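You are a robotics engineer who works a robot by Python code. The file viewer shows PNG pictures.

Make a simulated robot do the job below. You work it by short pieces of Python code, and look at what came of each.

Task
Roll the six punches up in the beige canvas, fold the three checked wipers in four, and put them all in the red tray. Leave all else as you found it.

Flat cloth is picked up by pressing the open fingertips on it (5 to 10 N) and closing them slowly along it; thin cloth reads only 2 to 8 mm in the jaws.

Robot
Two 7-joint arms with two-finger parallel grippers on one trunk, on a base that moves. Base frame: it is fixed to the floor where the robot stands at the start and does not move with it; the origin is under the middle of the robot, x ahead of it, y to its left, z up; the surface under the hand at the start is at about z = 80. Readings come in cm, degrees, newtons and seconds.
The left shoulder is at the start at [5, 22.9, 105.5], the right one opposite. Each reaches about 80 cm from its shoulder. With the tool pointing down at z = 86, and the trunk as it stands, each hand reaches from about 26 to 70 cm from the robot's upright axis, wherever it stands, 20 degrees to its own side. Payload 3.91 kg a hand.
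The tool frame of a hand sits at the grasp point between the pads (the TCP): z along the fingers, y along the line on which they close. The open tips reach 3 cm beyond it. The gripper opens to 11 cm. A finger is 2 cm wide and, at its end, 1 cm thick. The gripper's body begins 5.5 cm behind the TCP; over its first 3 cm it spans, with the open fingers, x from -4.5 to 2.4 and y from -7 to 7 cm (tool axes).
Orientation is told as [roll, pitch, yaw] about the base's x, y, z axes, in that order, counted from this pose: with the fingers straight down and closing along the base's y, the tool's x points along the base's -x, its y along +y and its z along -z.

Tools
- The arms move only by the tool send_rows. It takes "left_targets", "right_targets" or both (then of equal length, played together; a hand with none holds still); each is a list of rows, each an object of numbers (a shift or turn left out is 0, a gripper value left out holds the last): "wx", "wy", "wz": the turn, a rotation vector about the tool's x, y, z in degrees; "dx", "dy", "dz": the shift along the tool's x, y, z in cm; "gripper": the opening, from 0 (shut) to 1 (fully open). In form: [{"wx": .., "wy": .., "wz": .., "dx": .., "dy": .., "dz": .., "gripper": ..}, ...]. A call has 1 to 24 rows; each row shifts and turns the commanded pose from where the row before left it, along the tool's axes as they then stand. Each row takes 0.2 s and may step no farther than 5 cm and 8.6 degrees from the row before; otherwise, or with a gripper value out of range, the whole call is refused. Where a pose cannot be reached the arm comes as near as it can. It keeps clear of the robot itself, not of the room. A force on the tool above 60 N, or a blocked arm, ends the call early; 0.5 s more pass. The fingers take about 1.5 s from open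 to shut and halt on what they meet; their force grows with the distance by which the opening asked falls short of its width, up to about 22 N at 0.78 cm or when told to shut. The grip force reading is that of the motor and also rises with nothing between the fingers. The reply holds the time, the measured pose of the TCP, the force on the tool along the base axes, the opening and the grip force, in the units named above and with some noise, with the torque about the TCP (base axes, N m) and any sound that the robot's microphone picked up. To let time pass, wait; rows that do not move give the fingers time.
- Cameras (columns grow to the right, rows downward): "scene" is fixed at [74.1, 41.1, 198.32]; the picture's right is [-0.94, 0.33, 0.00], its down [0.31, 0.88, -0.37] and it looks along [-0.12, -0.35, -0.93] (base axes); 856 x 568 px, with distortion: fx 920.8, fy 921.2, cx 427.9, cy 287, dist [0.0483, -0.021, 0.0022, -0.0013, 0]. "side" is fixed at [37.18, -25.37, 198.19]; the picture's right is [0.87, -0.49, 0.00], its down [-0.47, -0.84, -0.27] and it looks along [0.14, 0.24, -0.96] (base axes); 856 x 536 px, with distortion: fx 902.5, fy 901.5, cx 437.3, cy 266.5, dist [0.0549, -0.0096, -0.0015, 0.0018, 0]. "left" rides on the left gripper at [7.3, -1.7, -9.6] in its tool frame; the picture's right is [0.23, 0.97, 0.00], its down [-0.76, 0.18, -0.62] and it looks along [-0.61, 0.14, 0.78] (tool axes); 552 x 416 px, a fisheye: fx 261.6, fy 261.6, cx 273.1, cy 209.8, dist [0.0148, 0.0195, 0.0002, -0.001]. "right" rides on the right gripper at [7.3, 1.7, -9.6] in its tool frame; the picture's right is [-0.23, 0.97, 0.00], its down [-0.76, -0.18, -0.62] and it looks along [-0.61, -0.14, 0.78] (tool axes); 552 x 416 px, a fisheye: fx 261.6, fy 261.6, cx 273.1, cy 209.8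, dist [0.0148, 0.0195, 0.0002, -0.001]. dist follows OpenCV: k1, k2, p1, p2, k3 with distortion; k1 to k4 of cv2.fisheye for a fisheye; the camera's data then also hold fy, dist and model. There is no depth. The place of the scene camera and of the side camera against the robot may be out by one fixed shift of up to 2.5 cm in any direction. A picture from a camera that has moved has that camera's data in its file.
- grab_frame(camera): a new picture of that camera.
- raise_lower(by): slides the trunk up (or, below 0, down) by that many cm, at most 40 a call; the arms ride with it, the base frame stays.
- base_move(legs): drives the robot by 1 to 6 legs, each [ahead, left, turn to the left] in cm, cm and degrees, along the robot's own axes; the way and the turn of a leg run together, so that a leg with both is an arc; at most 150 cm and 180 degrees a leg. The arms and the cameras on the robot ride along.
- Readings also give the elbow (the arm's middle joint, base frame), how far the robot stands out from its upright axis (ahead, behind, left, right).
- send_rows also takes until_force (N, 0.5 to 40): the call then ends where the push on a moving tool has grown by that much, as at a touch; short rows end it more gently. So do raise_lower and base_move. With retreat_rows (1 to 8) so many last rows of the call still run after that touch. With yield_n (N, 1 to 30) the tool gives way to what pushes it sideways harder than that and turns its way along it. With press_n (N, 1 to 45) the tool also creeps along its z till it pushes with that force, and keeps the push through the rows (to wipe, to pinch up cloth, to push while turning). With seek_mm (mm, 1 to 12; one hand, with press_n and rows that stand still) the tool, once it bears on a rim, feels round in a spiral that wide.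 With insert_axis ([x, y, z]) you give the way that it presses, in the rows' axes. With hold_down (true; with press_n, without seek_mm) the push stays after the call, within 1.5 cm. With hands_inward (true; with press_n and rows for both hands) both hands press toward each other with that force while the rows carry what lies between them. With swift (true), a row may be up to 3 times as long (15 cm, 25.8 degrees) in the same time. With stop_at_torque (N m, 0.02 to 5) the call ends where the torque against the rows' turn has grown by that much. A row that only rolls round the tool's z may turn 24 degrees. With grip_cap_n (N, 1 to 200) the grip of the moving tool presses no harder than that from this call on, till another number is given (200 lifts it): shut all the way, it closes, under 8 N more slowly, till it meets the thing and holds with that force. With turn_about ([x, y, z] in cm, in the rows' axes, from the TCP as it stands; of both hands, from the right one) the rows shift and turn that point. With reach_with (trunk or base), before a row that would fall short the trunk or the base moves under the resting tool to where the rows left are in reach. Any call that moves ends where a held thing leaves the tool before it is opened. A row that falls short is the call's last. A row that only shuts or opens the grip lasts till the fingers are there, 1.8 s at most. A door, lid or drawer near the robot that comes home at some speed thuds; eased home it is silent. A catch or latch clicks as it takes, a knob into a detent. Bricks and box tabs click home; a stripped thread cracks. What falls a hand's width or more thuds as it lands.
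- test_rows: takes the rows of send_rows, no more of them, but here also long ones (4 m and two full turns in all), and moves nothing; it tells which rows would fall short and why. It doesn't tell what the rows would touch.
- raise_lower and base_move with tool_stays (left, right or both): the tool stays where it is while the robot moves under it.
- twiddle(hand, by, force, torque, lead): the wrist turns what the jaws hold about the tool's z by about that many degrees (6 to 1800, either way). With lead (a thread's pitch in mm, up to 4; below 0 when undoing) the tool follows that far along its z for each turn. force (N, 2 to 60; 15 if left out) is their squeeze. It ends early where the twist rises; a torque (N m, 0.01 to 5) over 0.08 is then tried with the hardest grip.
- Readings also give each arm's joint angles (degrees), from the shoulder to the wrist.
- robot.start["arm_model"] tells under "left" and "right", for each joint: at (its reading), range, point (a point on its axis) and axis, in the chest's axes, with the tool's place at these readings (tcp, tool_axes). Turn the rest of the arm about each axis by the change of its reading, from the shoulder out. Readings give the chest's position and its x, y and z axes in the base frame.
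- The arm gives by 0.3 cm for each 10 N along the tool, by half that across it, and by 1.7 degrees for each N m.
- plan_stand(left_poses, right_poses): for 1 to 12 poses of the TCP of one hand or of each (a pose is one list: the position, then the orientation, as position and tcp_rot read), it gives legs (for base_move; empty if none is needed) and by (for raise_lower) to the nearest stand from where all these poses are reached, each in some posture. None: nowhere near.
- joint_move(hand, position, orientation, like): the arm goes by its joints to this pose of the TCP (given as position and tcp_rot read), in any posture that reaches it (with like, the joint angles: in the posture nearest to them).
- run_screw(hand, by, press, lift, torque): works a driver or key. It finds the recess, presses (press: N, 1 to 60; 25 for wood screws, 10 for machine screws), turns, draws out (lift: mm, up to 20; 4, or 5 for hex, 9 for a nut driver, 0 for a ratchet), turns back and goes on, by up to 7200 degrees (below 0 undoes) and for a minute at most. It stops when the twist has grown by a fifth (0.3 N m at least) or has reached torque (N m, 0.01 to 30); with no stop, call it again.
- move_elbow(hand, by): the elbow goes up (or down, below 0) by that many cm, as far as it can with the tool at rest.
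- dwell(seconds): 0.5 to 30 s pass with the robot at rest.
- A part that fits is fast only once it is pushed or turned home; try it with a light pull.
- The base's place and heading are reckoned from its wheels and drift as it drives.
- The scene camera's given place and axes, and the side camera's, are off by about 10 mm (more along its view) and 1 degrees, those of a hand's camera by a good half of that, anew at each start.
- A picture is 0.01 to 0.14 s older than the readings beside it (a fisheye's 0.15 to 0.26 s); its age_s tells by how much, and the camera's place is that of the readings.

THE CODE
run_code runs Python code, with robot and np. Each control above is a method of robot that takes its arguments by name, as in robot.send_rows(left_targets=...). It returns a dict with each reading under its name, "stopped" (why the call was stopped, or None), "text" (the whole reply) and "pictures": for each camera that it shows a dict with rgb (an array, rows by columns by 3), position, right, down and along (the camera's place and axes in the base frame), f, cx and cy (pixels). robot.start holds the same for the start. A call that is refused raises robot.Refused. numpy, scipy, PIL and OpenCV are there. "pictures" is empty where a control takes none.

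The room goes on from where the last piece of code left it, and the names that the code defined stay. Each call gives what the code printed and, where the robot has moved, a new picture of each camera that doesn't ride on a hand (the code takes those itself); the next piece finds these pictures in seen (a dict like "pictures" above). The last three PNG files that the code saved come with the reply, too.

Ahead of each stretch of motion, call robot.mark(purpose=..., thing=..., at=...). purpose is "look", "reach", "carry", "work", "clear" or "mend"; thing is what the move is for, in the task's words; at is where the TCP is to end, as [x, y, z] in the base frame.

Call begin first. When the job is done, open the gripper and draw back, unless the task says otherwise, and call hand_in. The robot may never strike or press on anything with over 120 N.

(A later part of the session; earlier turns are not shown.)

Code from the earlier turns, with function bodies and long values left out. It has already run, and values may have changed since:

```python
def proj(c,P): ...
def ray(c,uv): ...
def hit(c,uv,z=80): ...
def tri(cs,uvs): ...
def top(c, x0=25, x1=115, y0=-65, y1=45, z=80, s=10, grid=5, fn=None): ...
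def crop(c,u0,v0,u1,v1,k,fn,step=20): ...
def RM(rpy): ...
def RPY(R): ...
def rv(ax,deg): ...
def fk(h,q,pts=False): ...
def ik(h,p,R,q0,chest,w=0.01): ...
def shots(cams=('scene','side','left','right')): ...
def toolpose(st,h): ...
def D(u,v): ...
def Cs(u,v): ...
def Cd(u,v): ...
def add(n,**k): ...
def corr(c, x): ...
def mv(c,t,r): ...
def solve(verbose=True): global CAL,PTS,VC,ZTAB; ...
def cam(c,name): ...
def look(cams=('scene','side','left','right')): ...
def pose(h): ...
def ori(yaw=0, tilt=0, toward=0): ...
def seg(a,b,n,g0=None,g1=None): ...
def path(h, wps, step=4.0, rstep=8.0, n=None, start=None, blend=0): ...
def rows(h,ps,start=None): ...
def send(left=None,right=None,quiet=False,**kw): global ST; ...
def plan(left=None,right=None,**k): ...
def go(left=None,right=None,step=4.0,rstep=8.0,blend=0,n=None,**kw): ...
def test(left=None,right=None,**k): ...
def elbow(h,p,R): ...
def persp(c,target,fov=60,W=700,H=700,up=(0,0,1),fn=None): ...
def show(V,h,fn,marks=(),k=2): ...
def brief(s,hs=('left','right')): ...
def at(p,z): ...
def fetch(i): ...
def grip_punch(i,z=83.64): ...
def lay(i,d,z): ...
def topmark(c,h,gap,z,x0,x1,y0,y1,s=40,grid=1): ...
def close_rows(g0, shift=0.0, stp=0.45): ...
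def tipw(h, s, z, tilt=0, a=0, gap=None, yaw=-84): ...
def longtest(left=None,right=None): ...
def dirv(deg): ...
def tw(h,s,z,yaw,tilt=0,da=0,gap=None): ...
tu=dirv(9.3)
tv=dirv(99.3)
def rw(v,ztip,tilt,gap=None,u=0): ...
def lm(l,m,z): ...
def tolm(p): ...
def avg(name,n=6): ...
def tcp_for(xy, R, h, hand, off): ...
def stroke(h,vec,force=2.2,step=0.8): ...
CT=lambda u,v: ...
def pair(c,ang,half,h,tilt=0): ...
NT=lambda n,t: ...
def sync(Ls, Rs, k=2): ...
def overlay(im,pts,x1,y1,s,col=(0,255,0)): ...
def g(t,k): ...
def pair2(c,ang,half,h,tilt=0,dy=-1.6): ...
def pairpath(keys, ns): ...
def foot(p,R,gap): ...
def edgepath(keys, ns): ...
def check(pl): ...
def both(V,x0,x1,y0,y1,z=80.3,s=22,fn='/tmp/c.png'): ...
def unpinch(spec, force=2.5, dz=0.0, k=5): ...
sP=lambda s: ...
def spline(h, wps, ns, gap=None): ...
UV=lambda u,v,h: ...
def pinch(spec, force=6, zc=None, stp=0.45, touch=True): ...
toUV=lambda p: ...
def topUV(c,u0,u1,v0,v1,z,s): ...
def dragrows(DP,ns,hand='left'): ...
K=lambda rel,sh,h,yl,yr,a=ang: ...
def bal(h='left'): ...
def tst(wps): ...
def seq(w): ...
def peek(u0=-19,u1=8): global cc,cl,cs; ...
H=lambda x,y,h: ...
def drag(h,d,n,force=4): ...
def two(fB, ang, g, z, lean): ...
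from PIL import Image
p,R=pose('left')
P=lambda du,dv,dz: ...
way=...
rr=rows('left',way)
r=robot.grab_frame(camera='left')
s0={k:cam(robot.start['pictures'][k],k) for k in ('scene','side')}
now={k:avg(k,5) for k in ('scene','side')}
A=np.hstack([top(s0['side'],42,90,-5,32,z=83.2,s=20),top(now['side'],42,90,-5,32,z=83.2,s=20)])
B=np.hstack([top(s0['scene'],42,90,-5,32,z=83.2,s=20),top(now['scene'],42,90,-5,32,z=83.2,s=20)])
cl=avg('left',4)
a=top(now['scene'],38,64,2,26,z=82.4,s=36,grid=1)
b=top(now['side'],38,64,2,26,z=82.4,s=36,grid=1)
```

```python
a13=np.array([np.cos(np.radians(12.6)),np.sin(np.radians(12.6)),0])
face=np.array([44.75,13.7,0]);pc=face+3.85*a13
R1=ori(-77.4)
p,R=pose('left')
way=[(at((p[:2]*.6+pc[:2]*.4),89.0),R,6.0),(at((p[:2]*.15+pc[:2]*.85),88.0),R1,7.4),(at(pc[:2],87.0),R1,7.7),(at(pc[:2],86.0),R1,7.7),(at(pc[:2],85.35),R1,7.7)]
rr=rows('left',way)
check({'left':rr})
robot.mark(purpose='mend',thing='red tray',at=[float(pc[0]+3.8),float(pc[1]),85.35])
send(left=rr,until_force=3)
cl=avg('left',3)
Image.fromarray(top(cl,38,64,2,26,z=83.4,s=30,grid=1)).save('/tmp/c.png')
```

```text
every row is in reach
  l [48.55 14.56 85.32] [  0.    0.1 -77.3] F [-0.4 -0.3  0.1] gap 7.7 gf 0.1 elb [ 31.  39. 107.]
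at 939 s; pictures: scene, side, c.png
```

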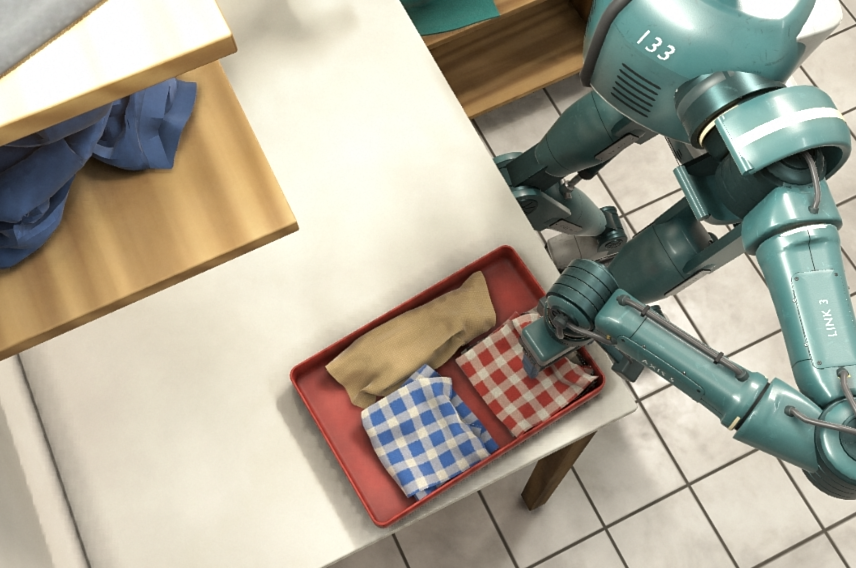

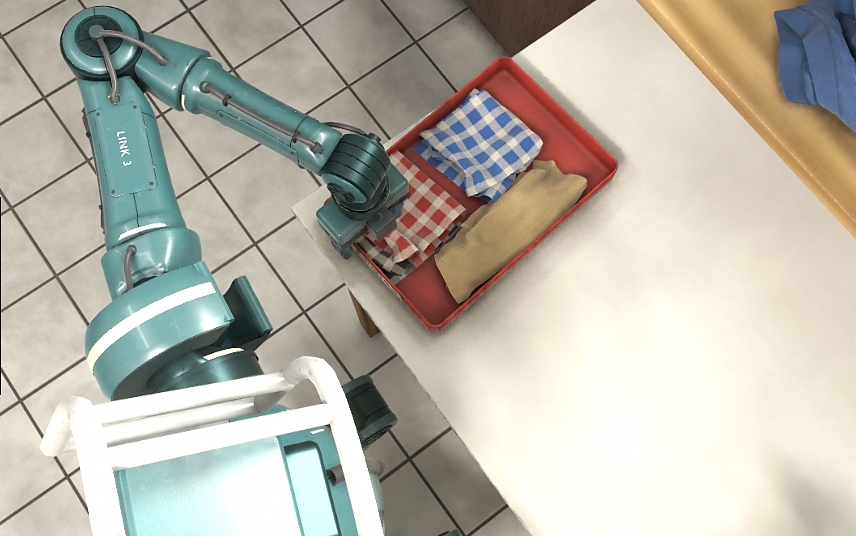

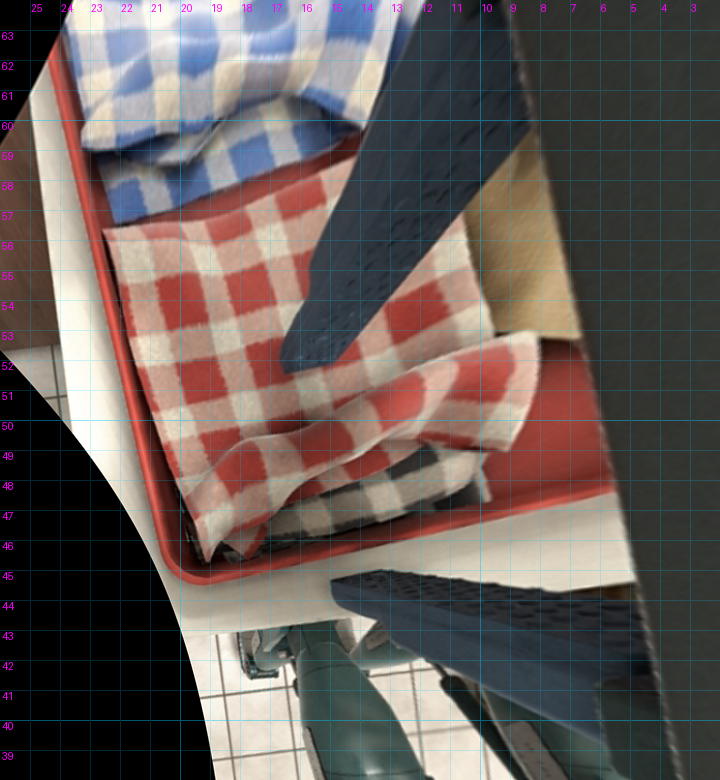

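```python
p,R=pose('left')
way=[(p+np.array([3.8*t,-0.1*t,0]),ori(-77.3-2.8*t),None) for t in np.linspace(0,1,9)[1:]]
rr=rows('left',way)
robot.mark(purpose='mend',thing='red tray',at=[float(x) for x in way[-1][0]])
send(left=rr,until_force=10)
now={k:avg(k,4) for k in ('scene','side')}
A=np.hstack([top(s0['side'],42,90,-5,32,z=83.2,s=20),top(now['side'],42,90,-5,32,z=83.2,s=20)])
Image.fromarray(A).save('/tmp/c.png')
cl=avg('left',3)
Image.fromarray(np.hstack([top(cl,42,66,2,26,z=83.4,s=36,grid=1),top(cl,42,66,2,26,z=81.6,s=36,grid=1)])).save('/tmp/d.png')
```

```text
l [52.33 14.42 85.34] [ -0.5   0.1 -80.1] F [-2.7 -0.2  0.2] gap 7.73 gf 0.9 elb [ 34.  38. 108.]
at 941 s; pictures: scene, side, c.png, d.png
```

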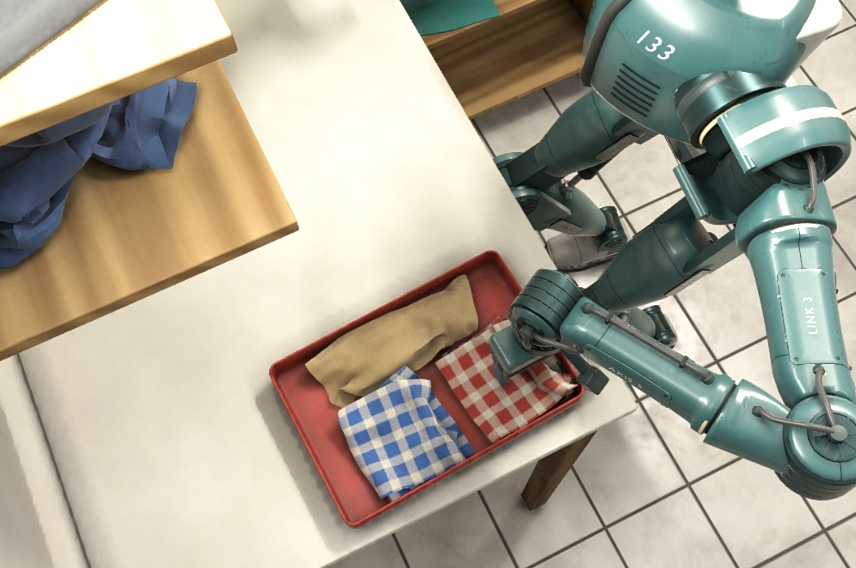

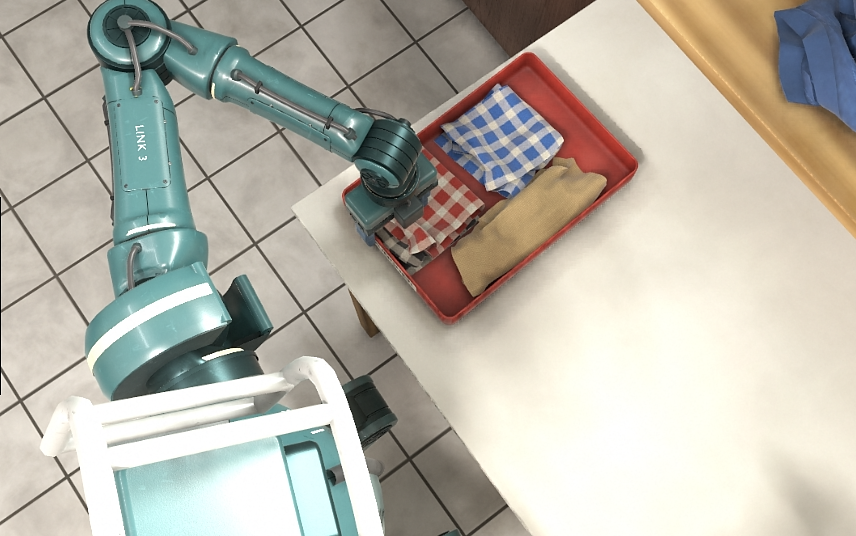

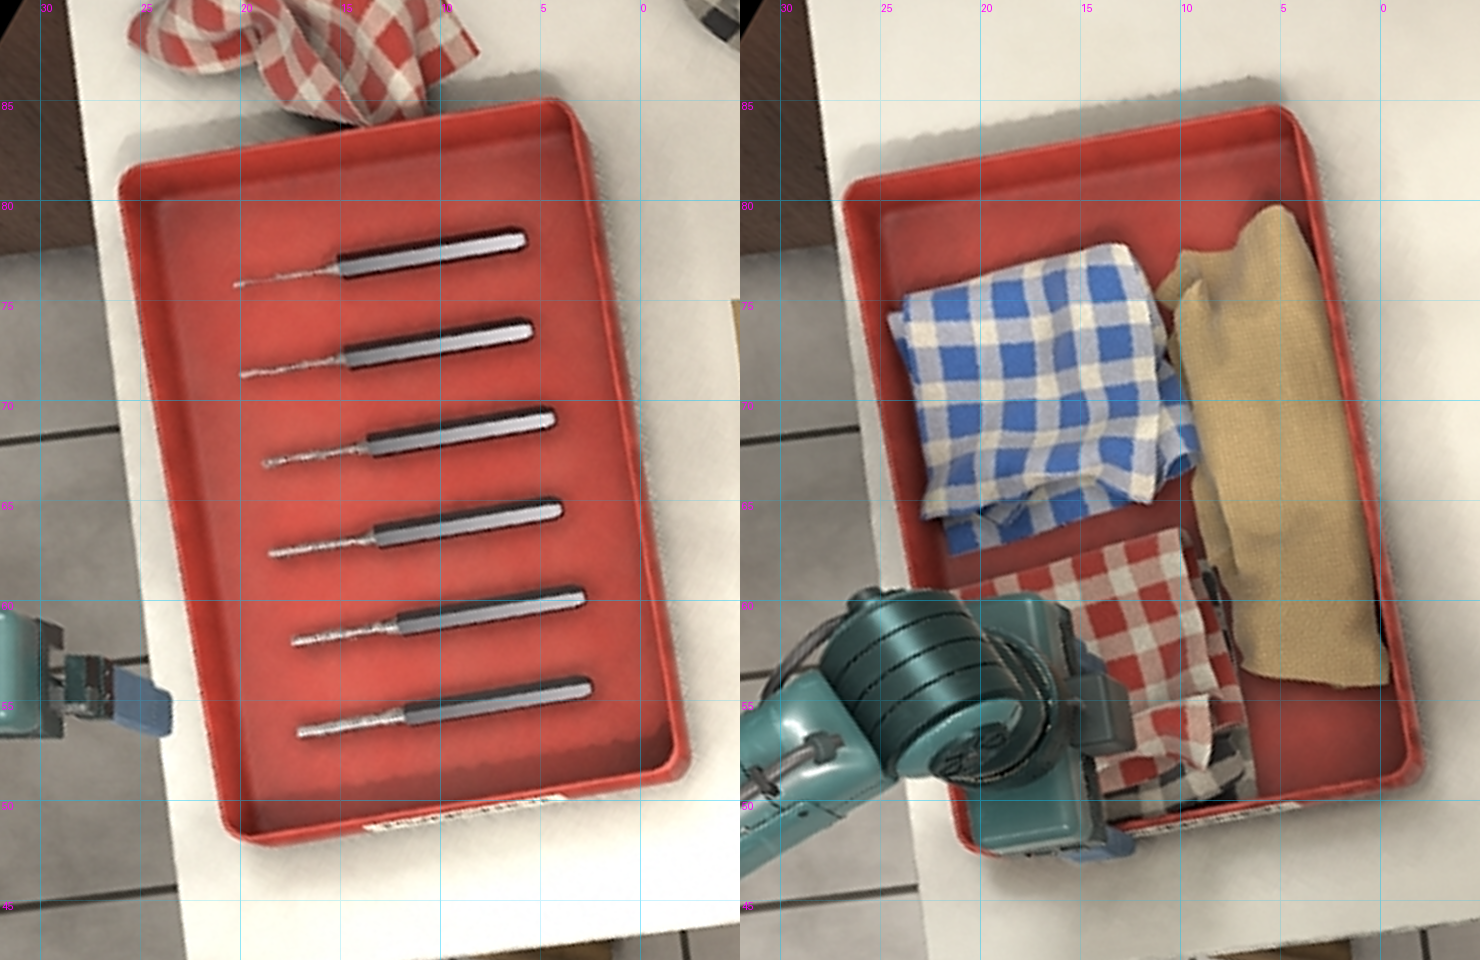

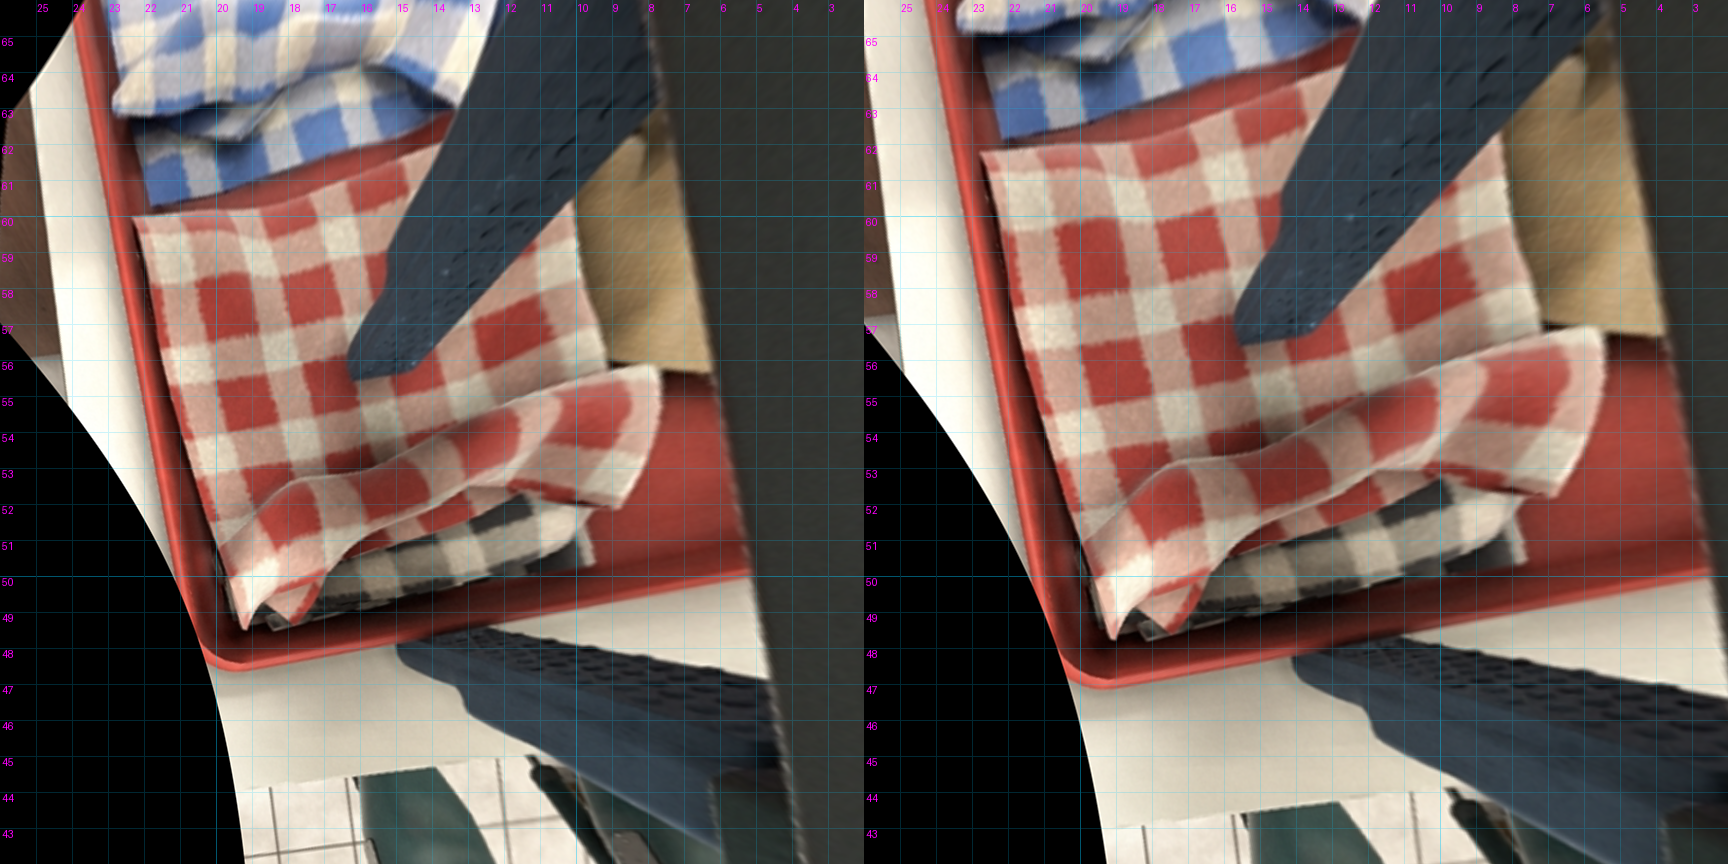

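```python
p,R=pose('left')
R2=ori(-76);a14=np.array([np.cos(np.radians(14)),np.sin(np.radians(14)),0])
tg=np.array([55.35,15.0])
way=[(p+np.array([-0.45,-0.05,0.5]),R,7.7),(p+np.array([-0.6,-0.05,1.9]),R,7.7),(p+np.array([-0.3,0,3.1]),ori(-79),7.0),(np.array([53.0,14.6,88.9]),ori(-78),5.6),(np.array([54.1,14.8,89.0]),ori(-77),4.2),(np.array([55.0,14.95,88.9]),R2,2.8),(np.array([55.5,15.0,88.5]),R2,1.4),(np.array([55.6,15.05,87.8]),R2,0.2),(np.array([55.6,15.05,86.7]),R2,0.2),(np.array([55.5,15.0,85.7]),R2,0.2)]
rr=rows('left',way)
check({'left':rr})
robot.mark(purpose='reach',thing='red checked wiper',at=[55.35,15.0,84.3])
send(left=rr)
cl=avg('left',3)
Image.fromarray(np.hstack([top(cl,42,66,2,26,z=83.4,s=36,grid=1),top(cl,42,66,2,26,z=81.6,s=36,grid=1)])).save('/tmp/d.png')
Image.fromarray(cl['rgb']).resize((1104,832),Image.LANCZOS).save('/tmp/e.png')
```

```text
every row is in reach
  l [55.48 15.05 85.72] [  0.1  -0.2 -75.8] F [-0.4 -0.1  0. ] gap 0.0 gf 17.7 elb [ 35.  37. 108.]
at 943 s; pictures: scene, side, d.png, e.png
```

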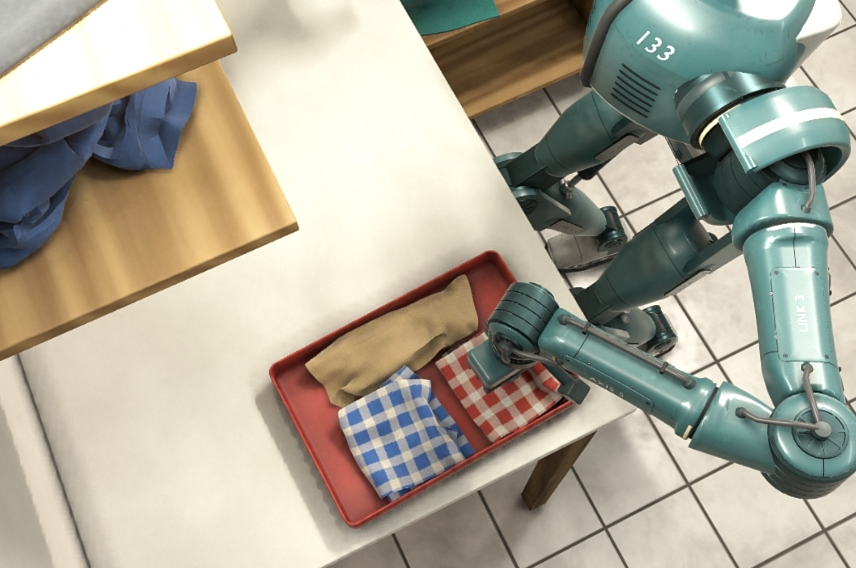

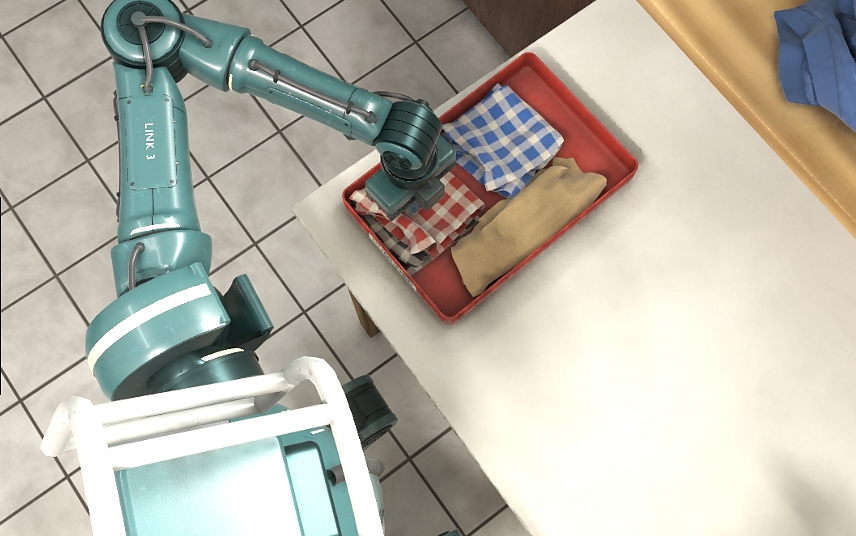

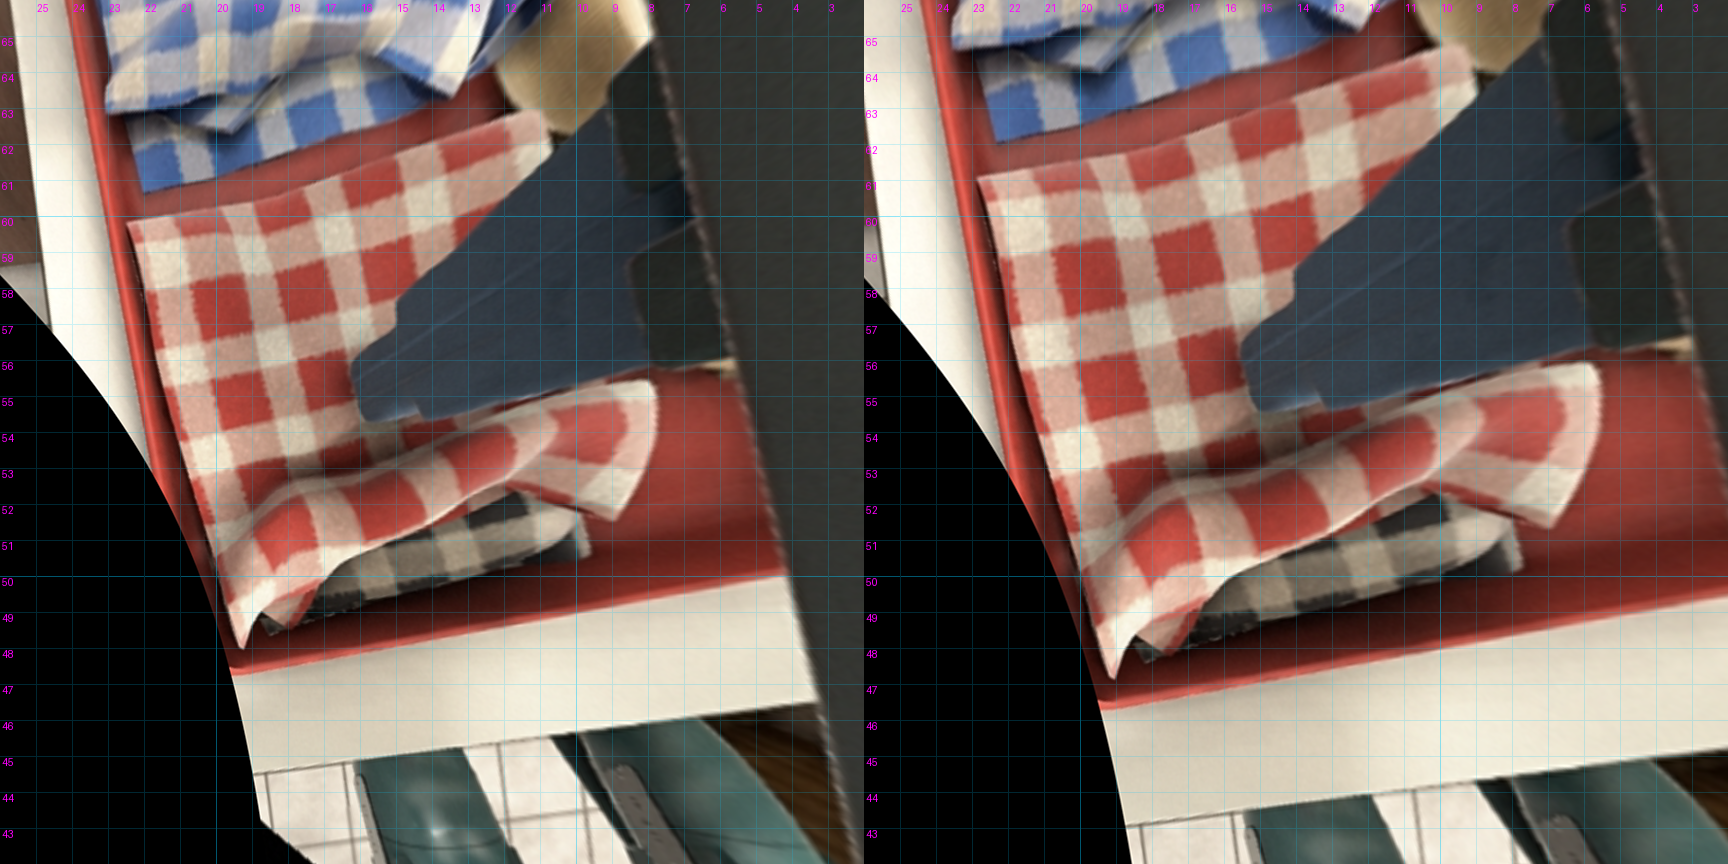

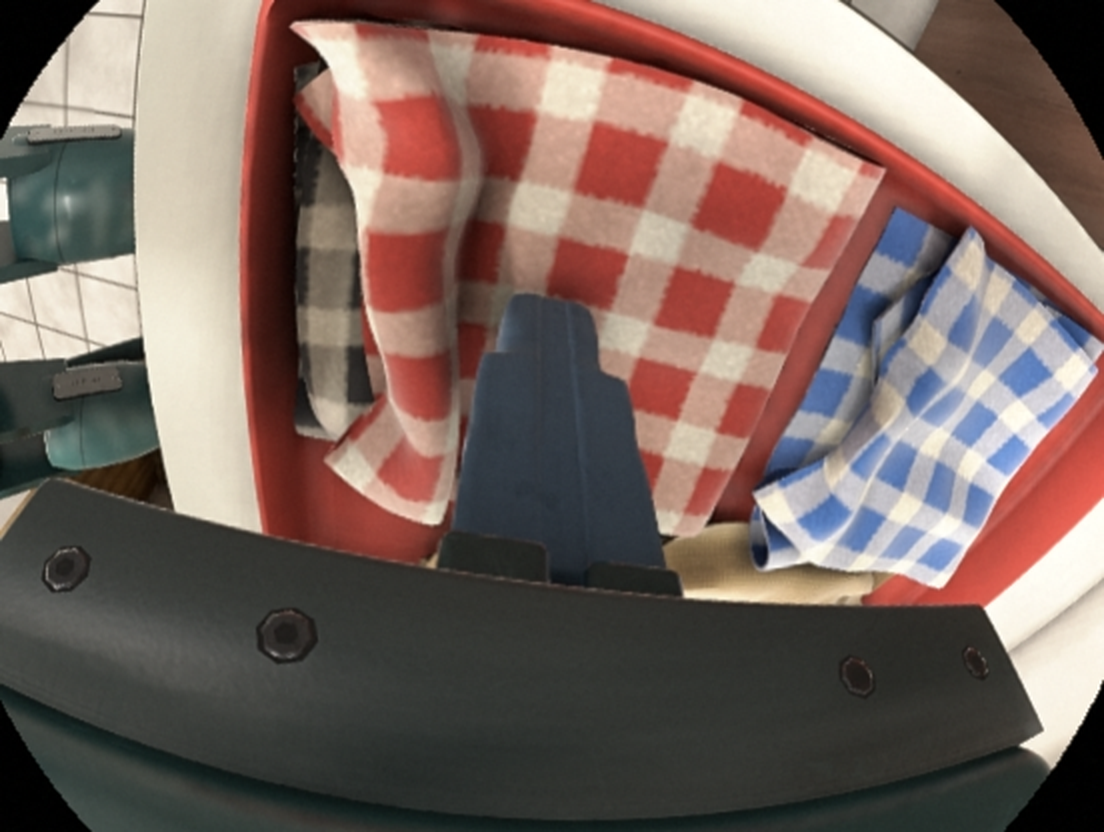

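```python
p,R=pose('left')
R3=ori(-76,3.0,194)
robot.mark(purpose='work',thing='red checked wiper',at=[53.3,14.5,84.2])
way=[(np.array([55.45,15.0,85.2]),R3,None),(np.array([55.4,15.0,84.7]),R3,None),(np.array([55.4,15.0,84.3]),R3,None),(np.array([55.4,15.0,84.0]),R3,None)]
send(left=rows('left',way),until_force=2.5)
send(left=[{},{}],press_n=3.5)
p,R=pose('left')
d=R.T@(-a14*2.1); 
gs=[1.25,1.8,2.4,3.0,3.6,4.2];r=[];g0=0
for x in gs:
    r.append({'gripper':x/11,'dx':float(d[0]*(x-g0)/4.2),'dy':float(np.sign(d[1])*2.1*(x-g0)/4.2)});g0=x
send(left=r+[{},{}],press_n=3.5)
cl=avg('left',3)
Image.fromarray(np.hstack([top(cl,42,66,2,26,z=83.4,s=36,grid=1),top(cl,42,66,2,26,z=81.6,s=36,grid=1)])).save('/tmp/d.png')
Image.fromarray(cl['rgb']).resize((1104,832),Image.LANCZOS).save('/tmp/e.png')
```

```text
l [55.4  14.97 84.26] [ -2.6   0.1 -76.1] F [-0.6  0.1  1.9] gap 0.0 gf 17.2 elb [ 36.  37. 108.]
  ! stopped in row 4 (left hand): the force on the tool changed by as much as was asked; the commanded pose now lies on the row's line, as far along as the tool got ["stopped in row 4 (left hand): the force on the tool changed by as much as was asked; the commanded pose now lies on the row's line, as far along as the tool got"]
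  l [55.4  14.97 84.25] [ -2.6   0.1 -76.1] F [-0.3  0.2  2.4] gap 0.0 gf 16.8 elb [ 36.  37. 108.]
  l [53.53 14.5  84.35] [ -2.6   0.1 -75.9] F [ 1.7 -0.2  4. ] gap 4.18 gf 0.0 elb [ 35.  37. 108.]
at 947 s; pictures: scene, side, d.png, e.png
```

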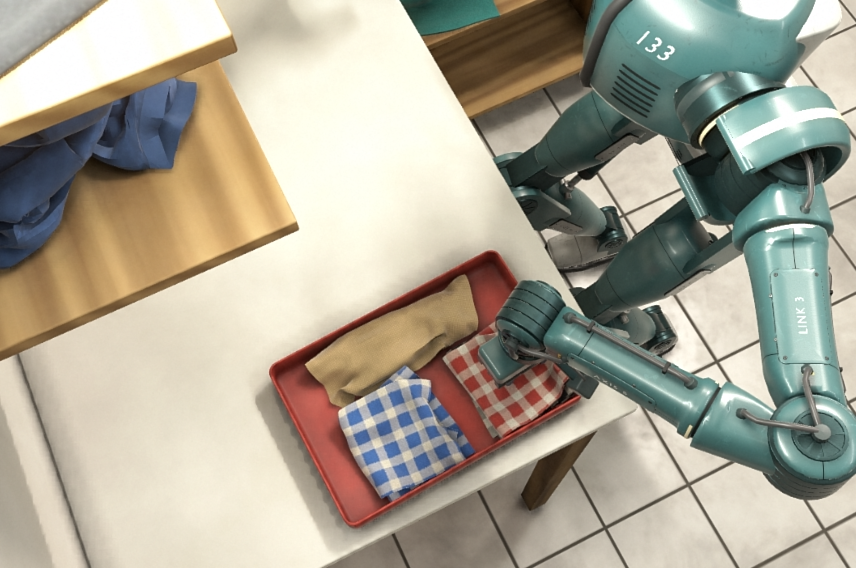

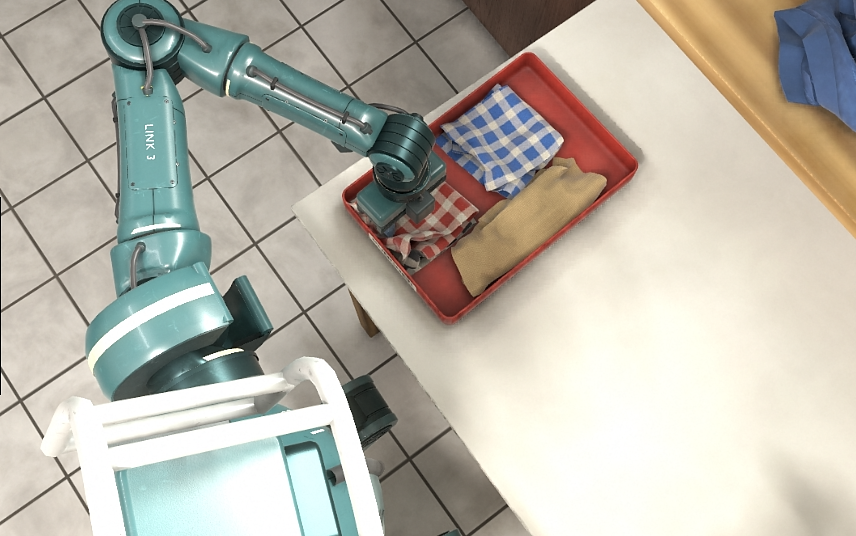

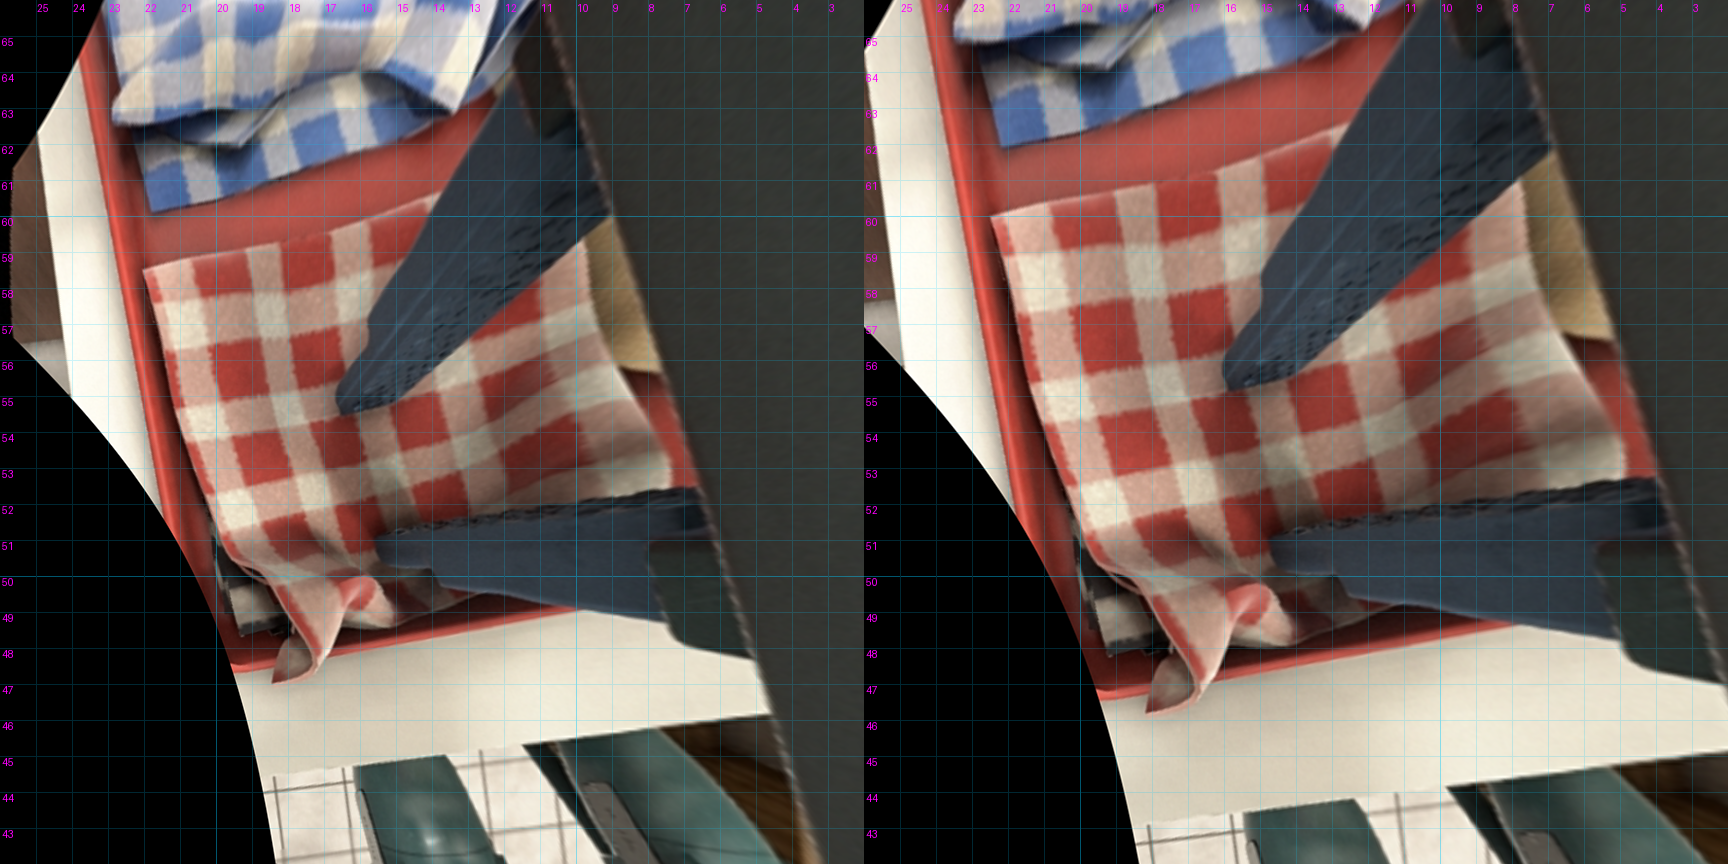

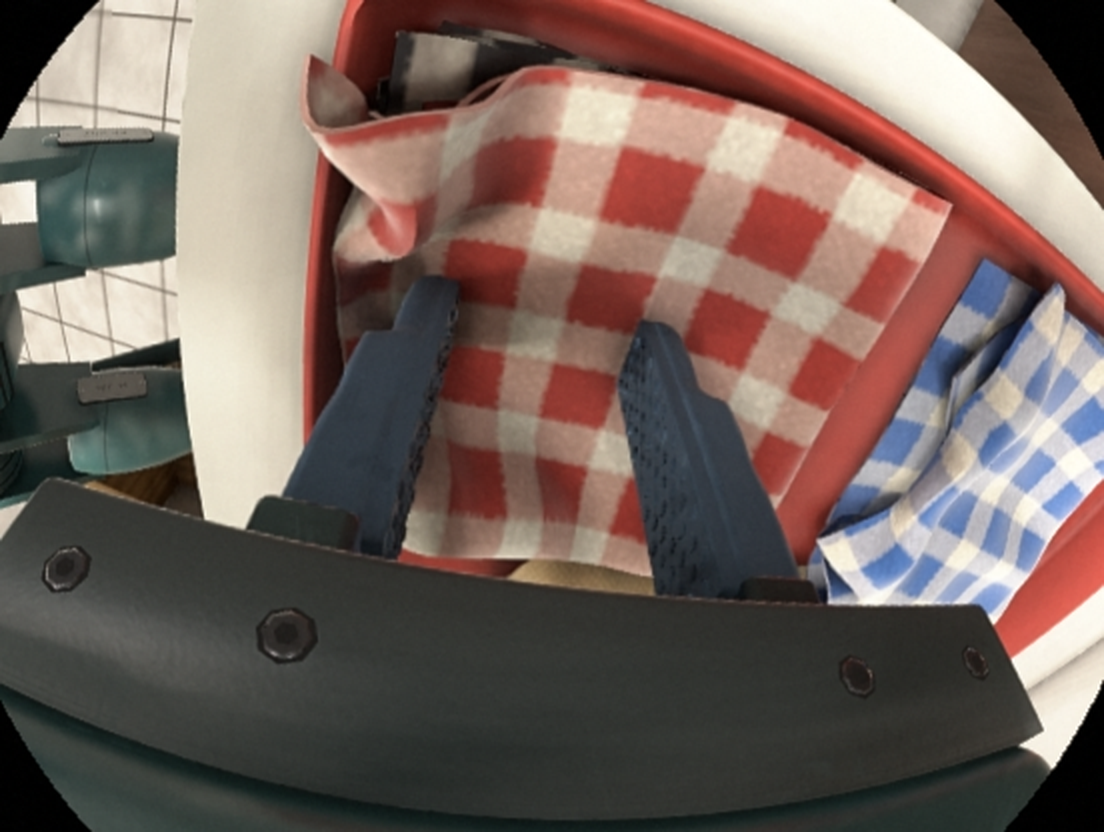

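```python
a10=np.array([np.cos(np.radians(10.5)),np.sin(np.radians(10.5)),0])
p,R=pose('left')
robot.mark(purpose='work',thing='red checked wiper',at=[float(x) for x in p+1.9*a10])
d=R.T@(a10*1.9)
send(left=[{'dx':float(d[0]/4),'dy':float(d[1]/4)}]*4+[{}],press_n=3.5)
cl=avg('left',3)
Image.fromarray(np.hstack([top(cl,42,66,2,26,z=83.4,s=36,grid=1),top(cl,42,66,2,26,z=81.6,s=36,grid=1)])).save('/tmp/c.png')
cc=avg('scene',5);cs=avg('side',6)
a=crop(cs,335,100,525,290,5,None);b=crop(cc,420,300,600,480,5,None)
im=Image.new('RGB',(a.size[0]+b.size[0],max(a.size[1],b.size[1])));im.paste(a,(0,0));im.paste(b,(a.size[0],0));im.save('/tmp/d.png')
Image.fromarray(cl['rgb']).resize((1104,832),Image.LANCZOS).save('/tmp/e.png')
```

```text
  l [55.24 14.74 84.35] [ -2.9   0.2 -76. ] F [-2.3 -0.3  4.7] gap 4.18 gf 0.0 elb [ 36.  37. 108.]
at 949 s; pictures: scene, side, c.png, d.png, e.png
```

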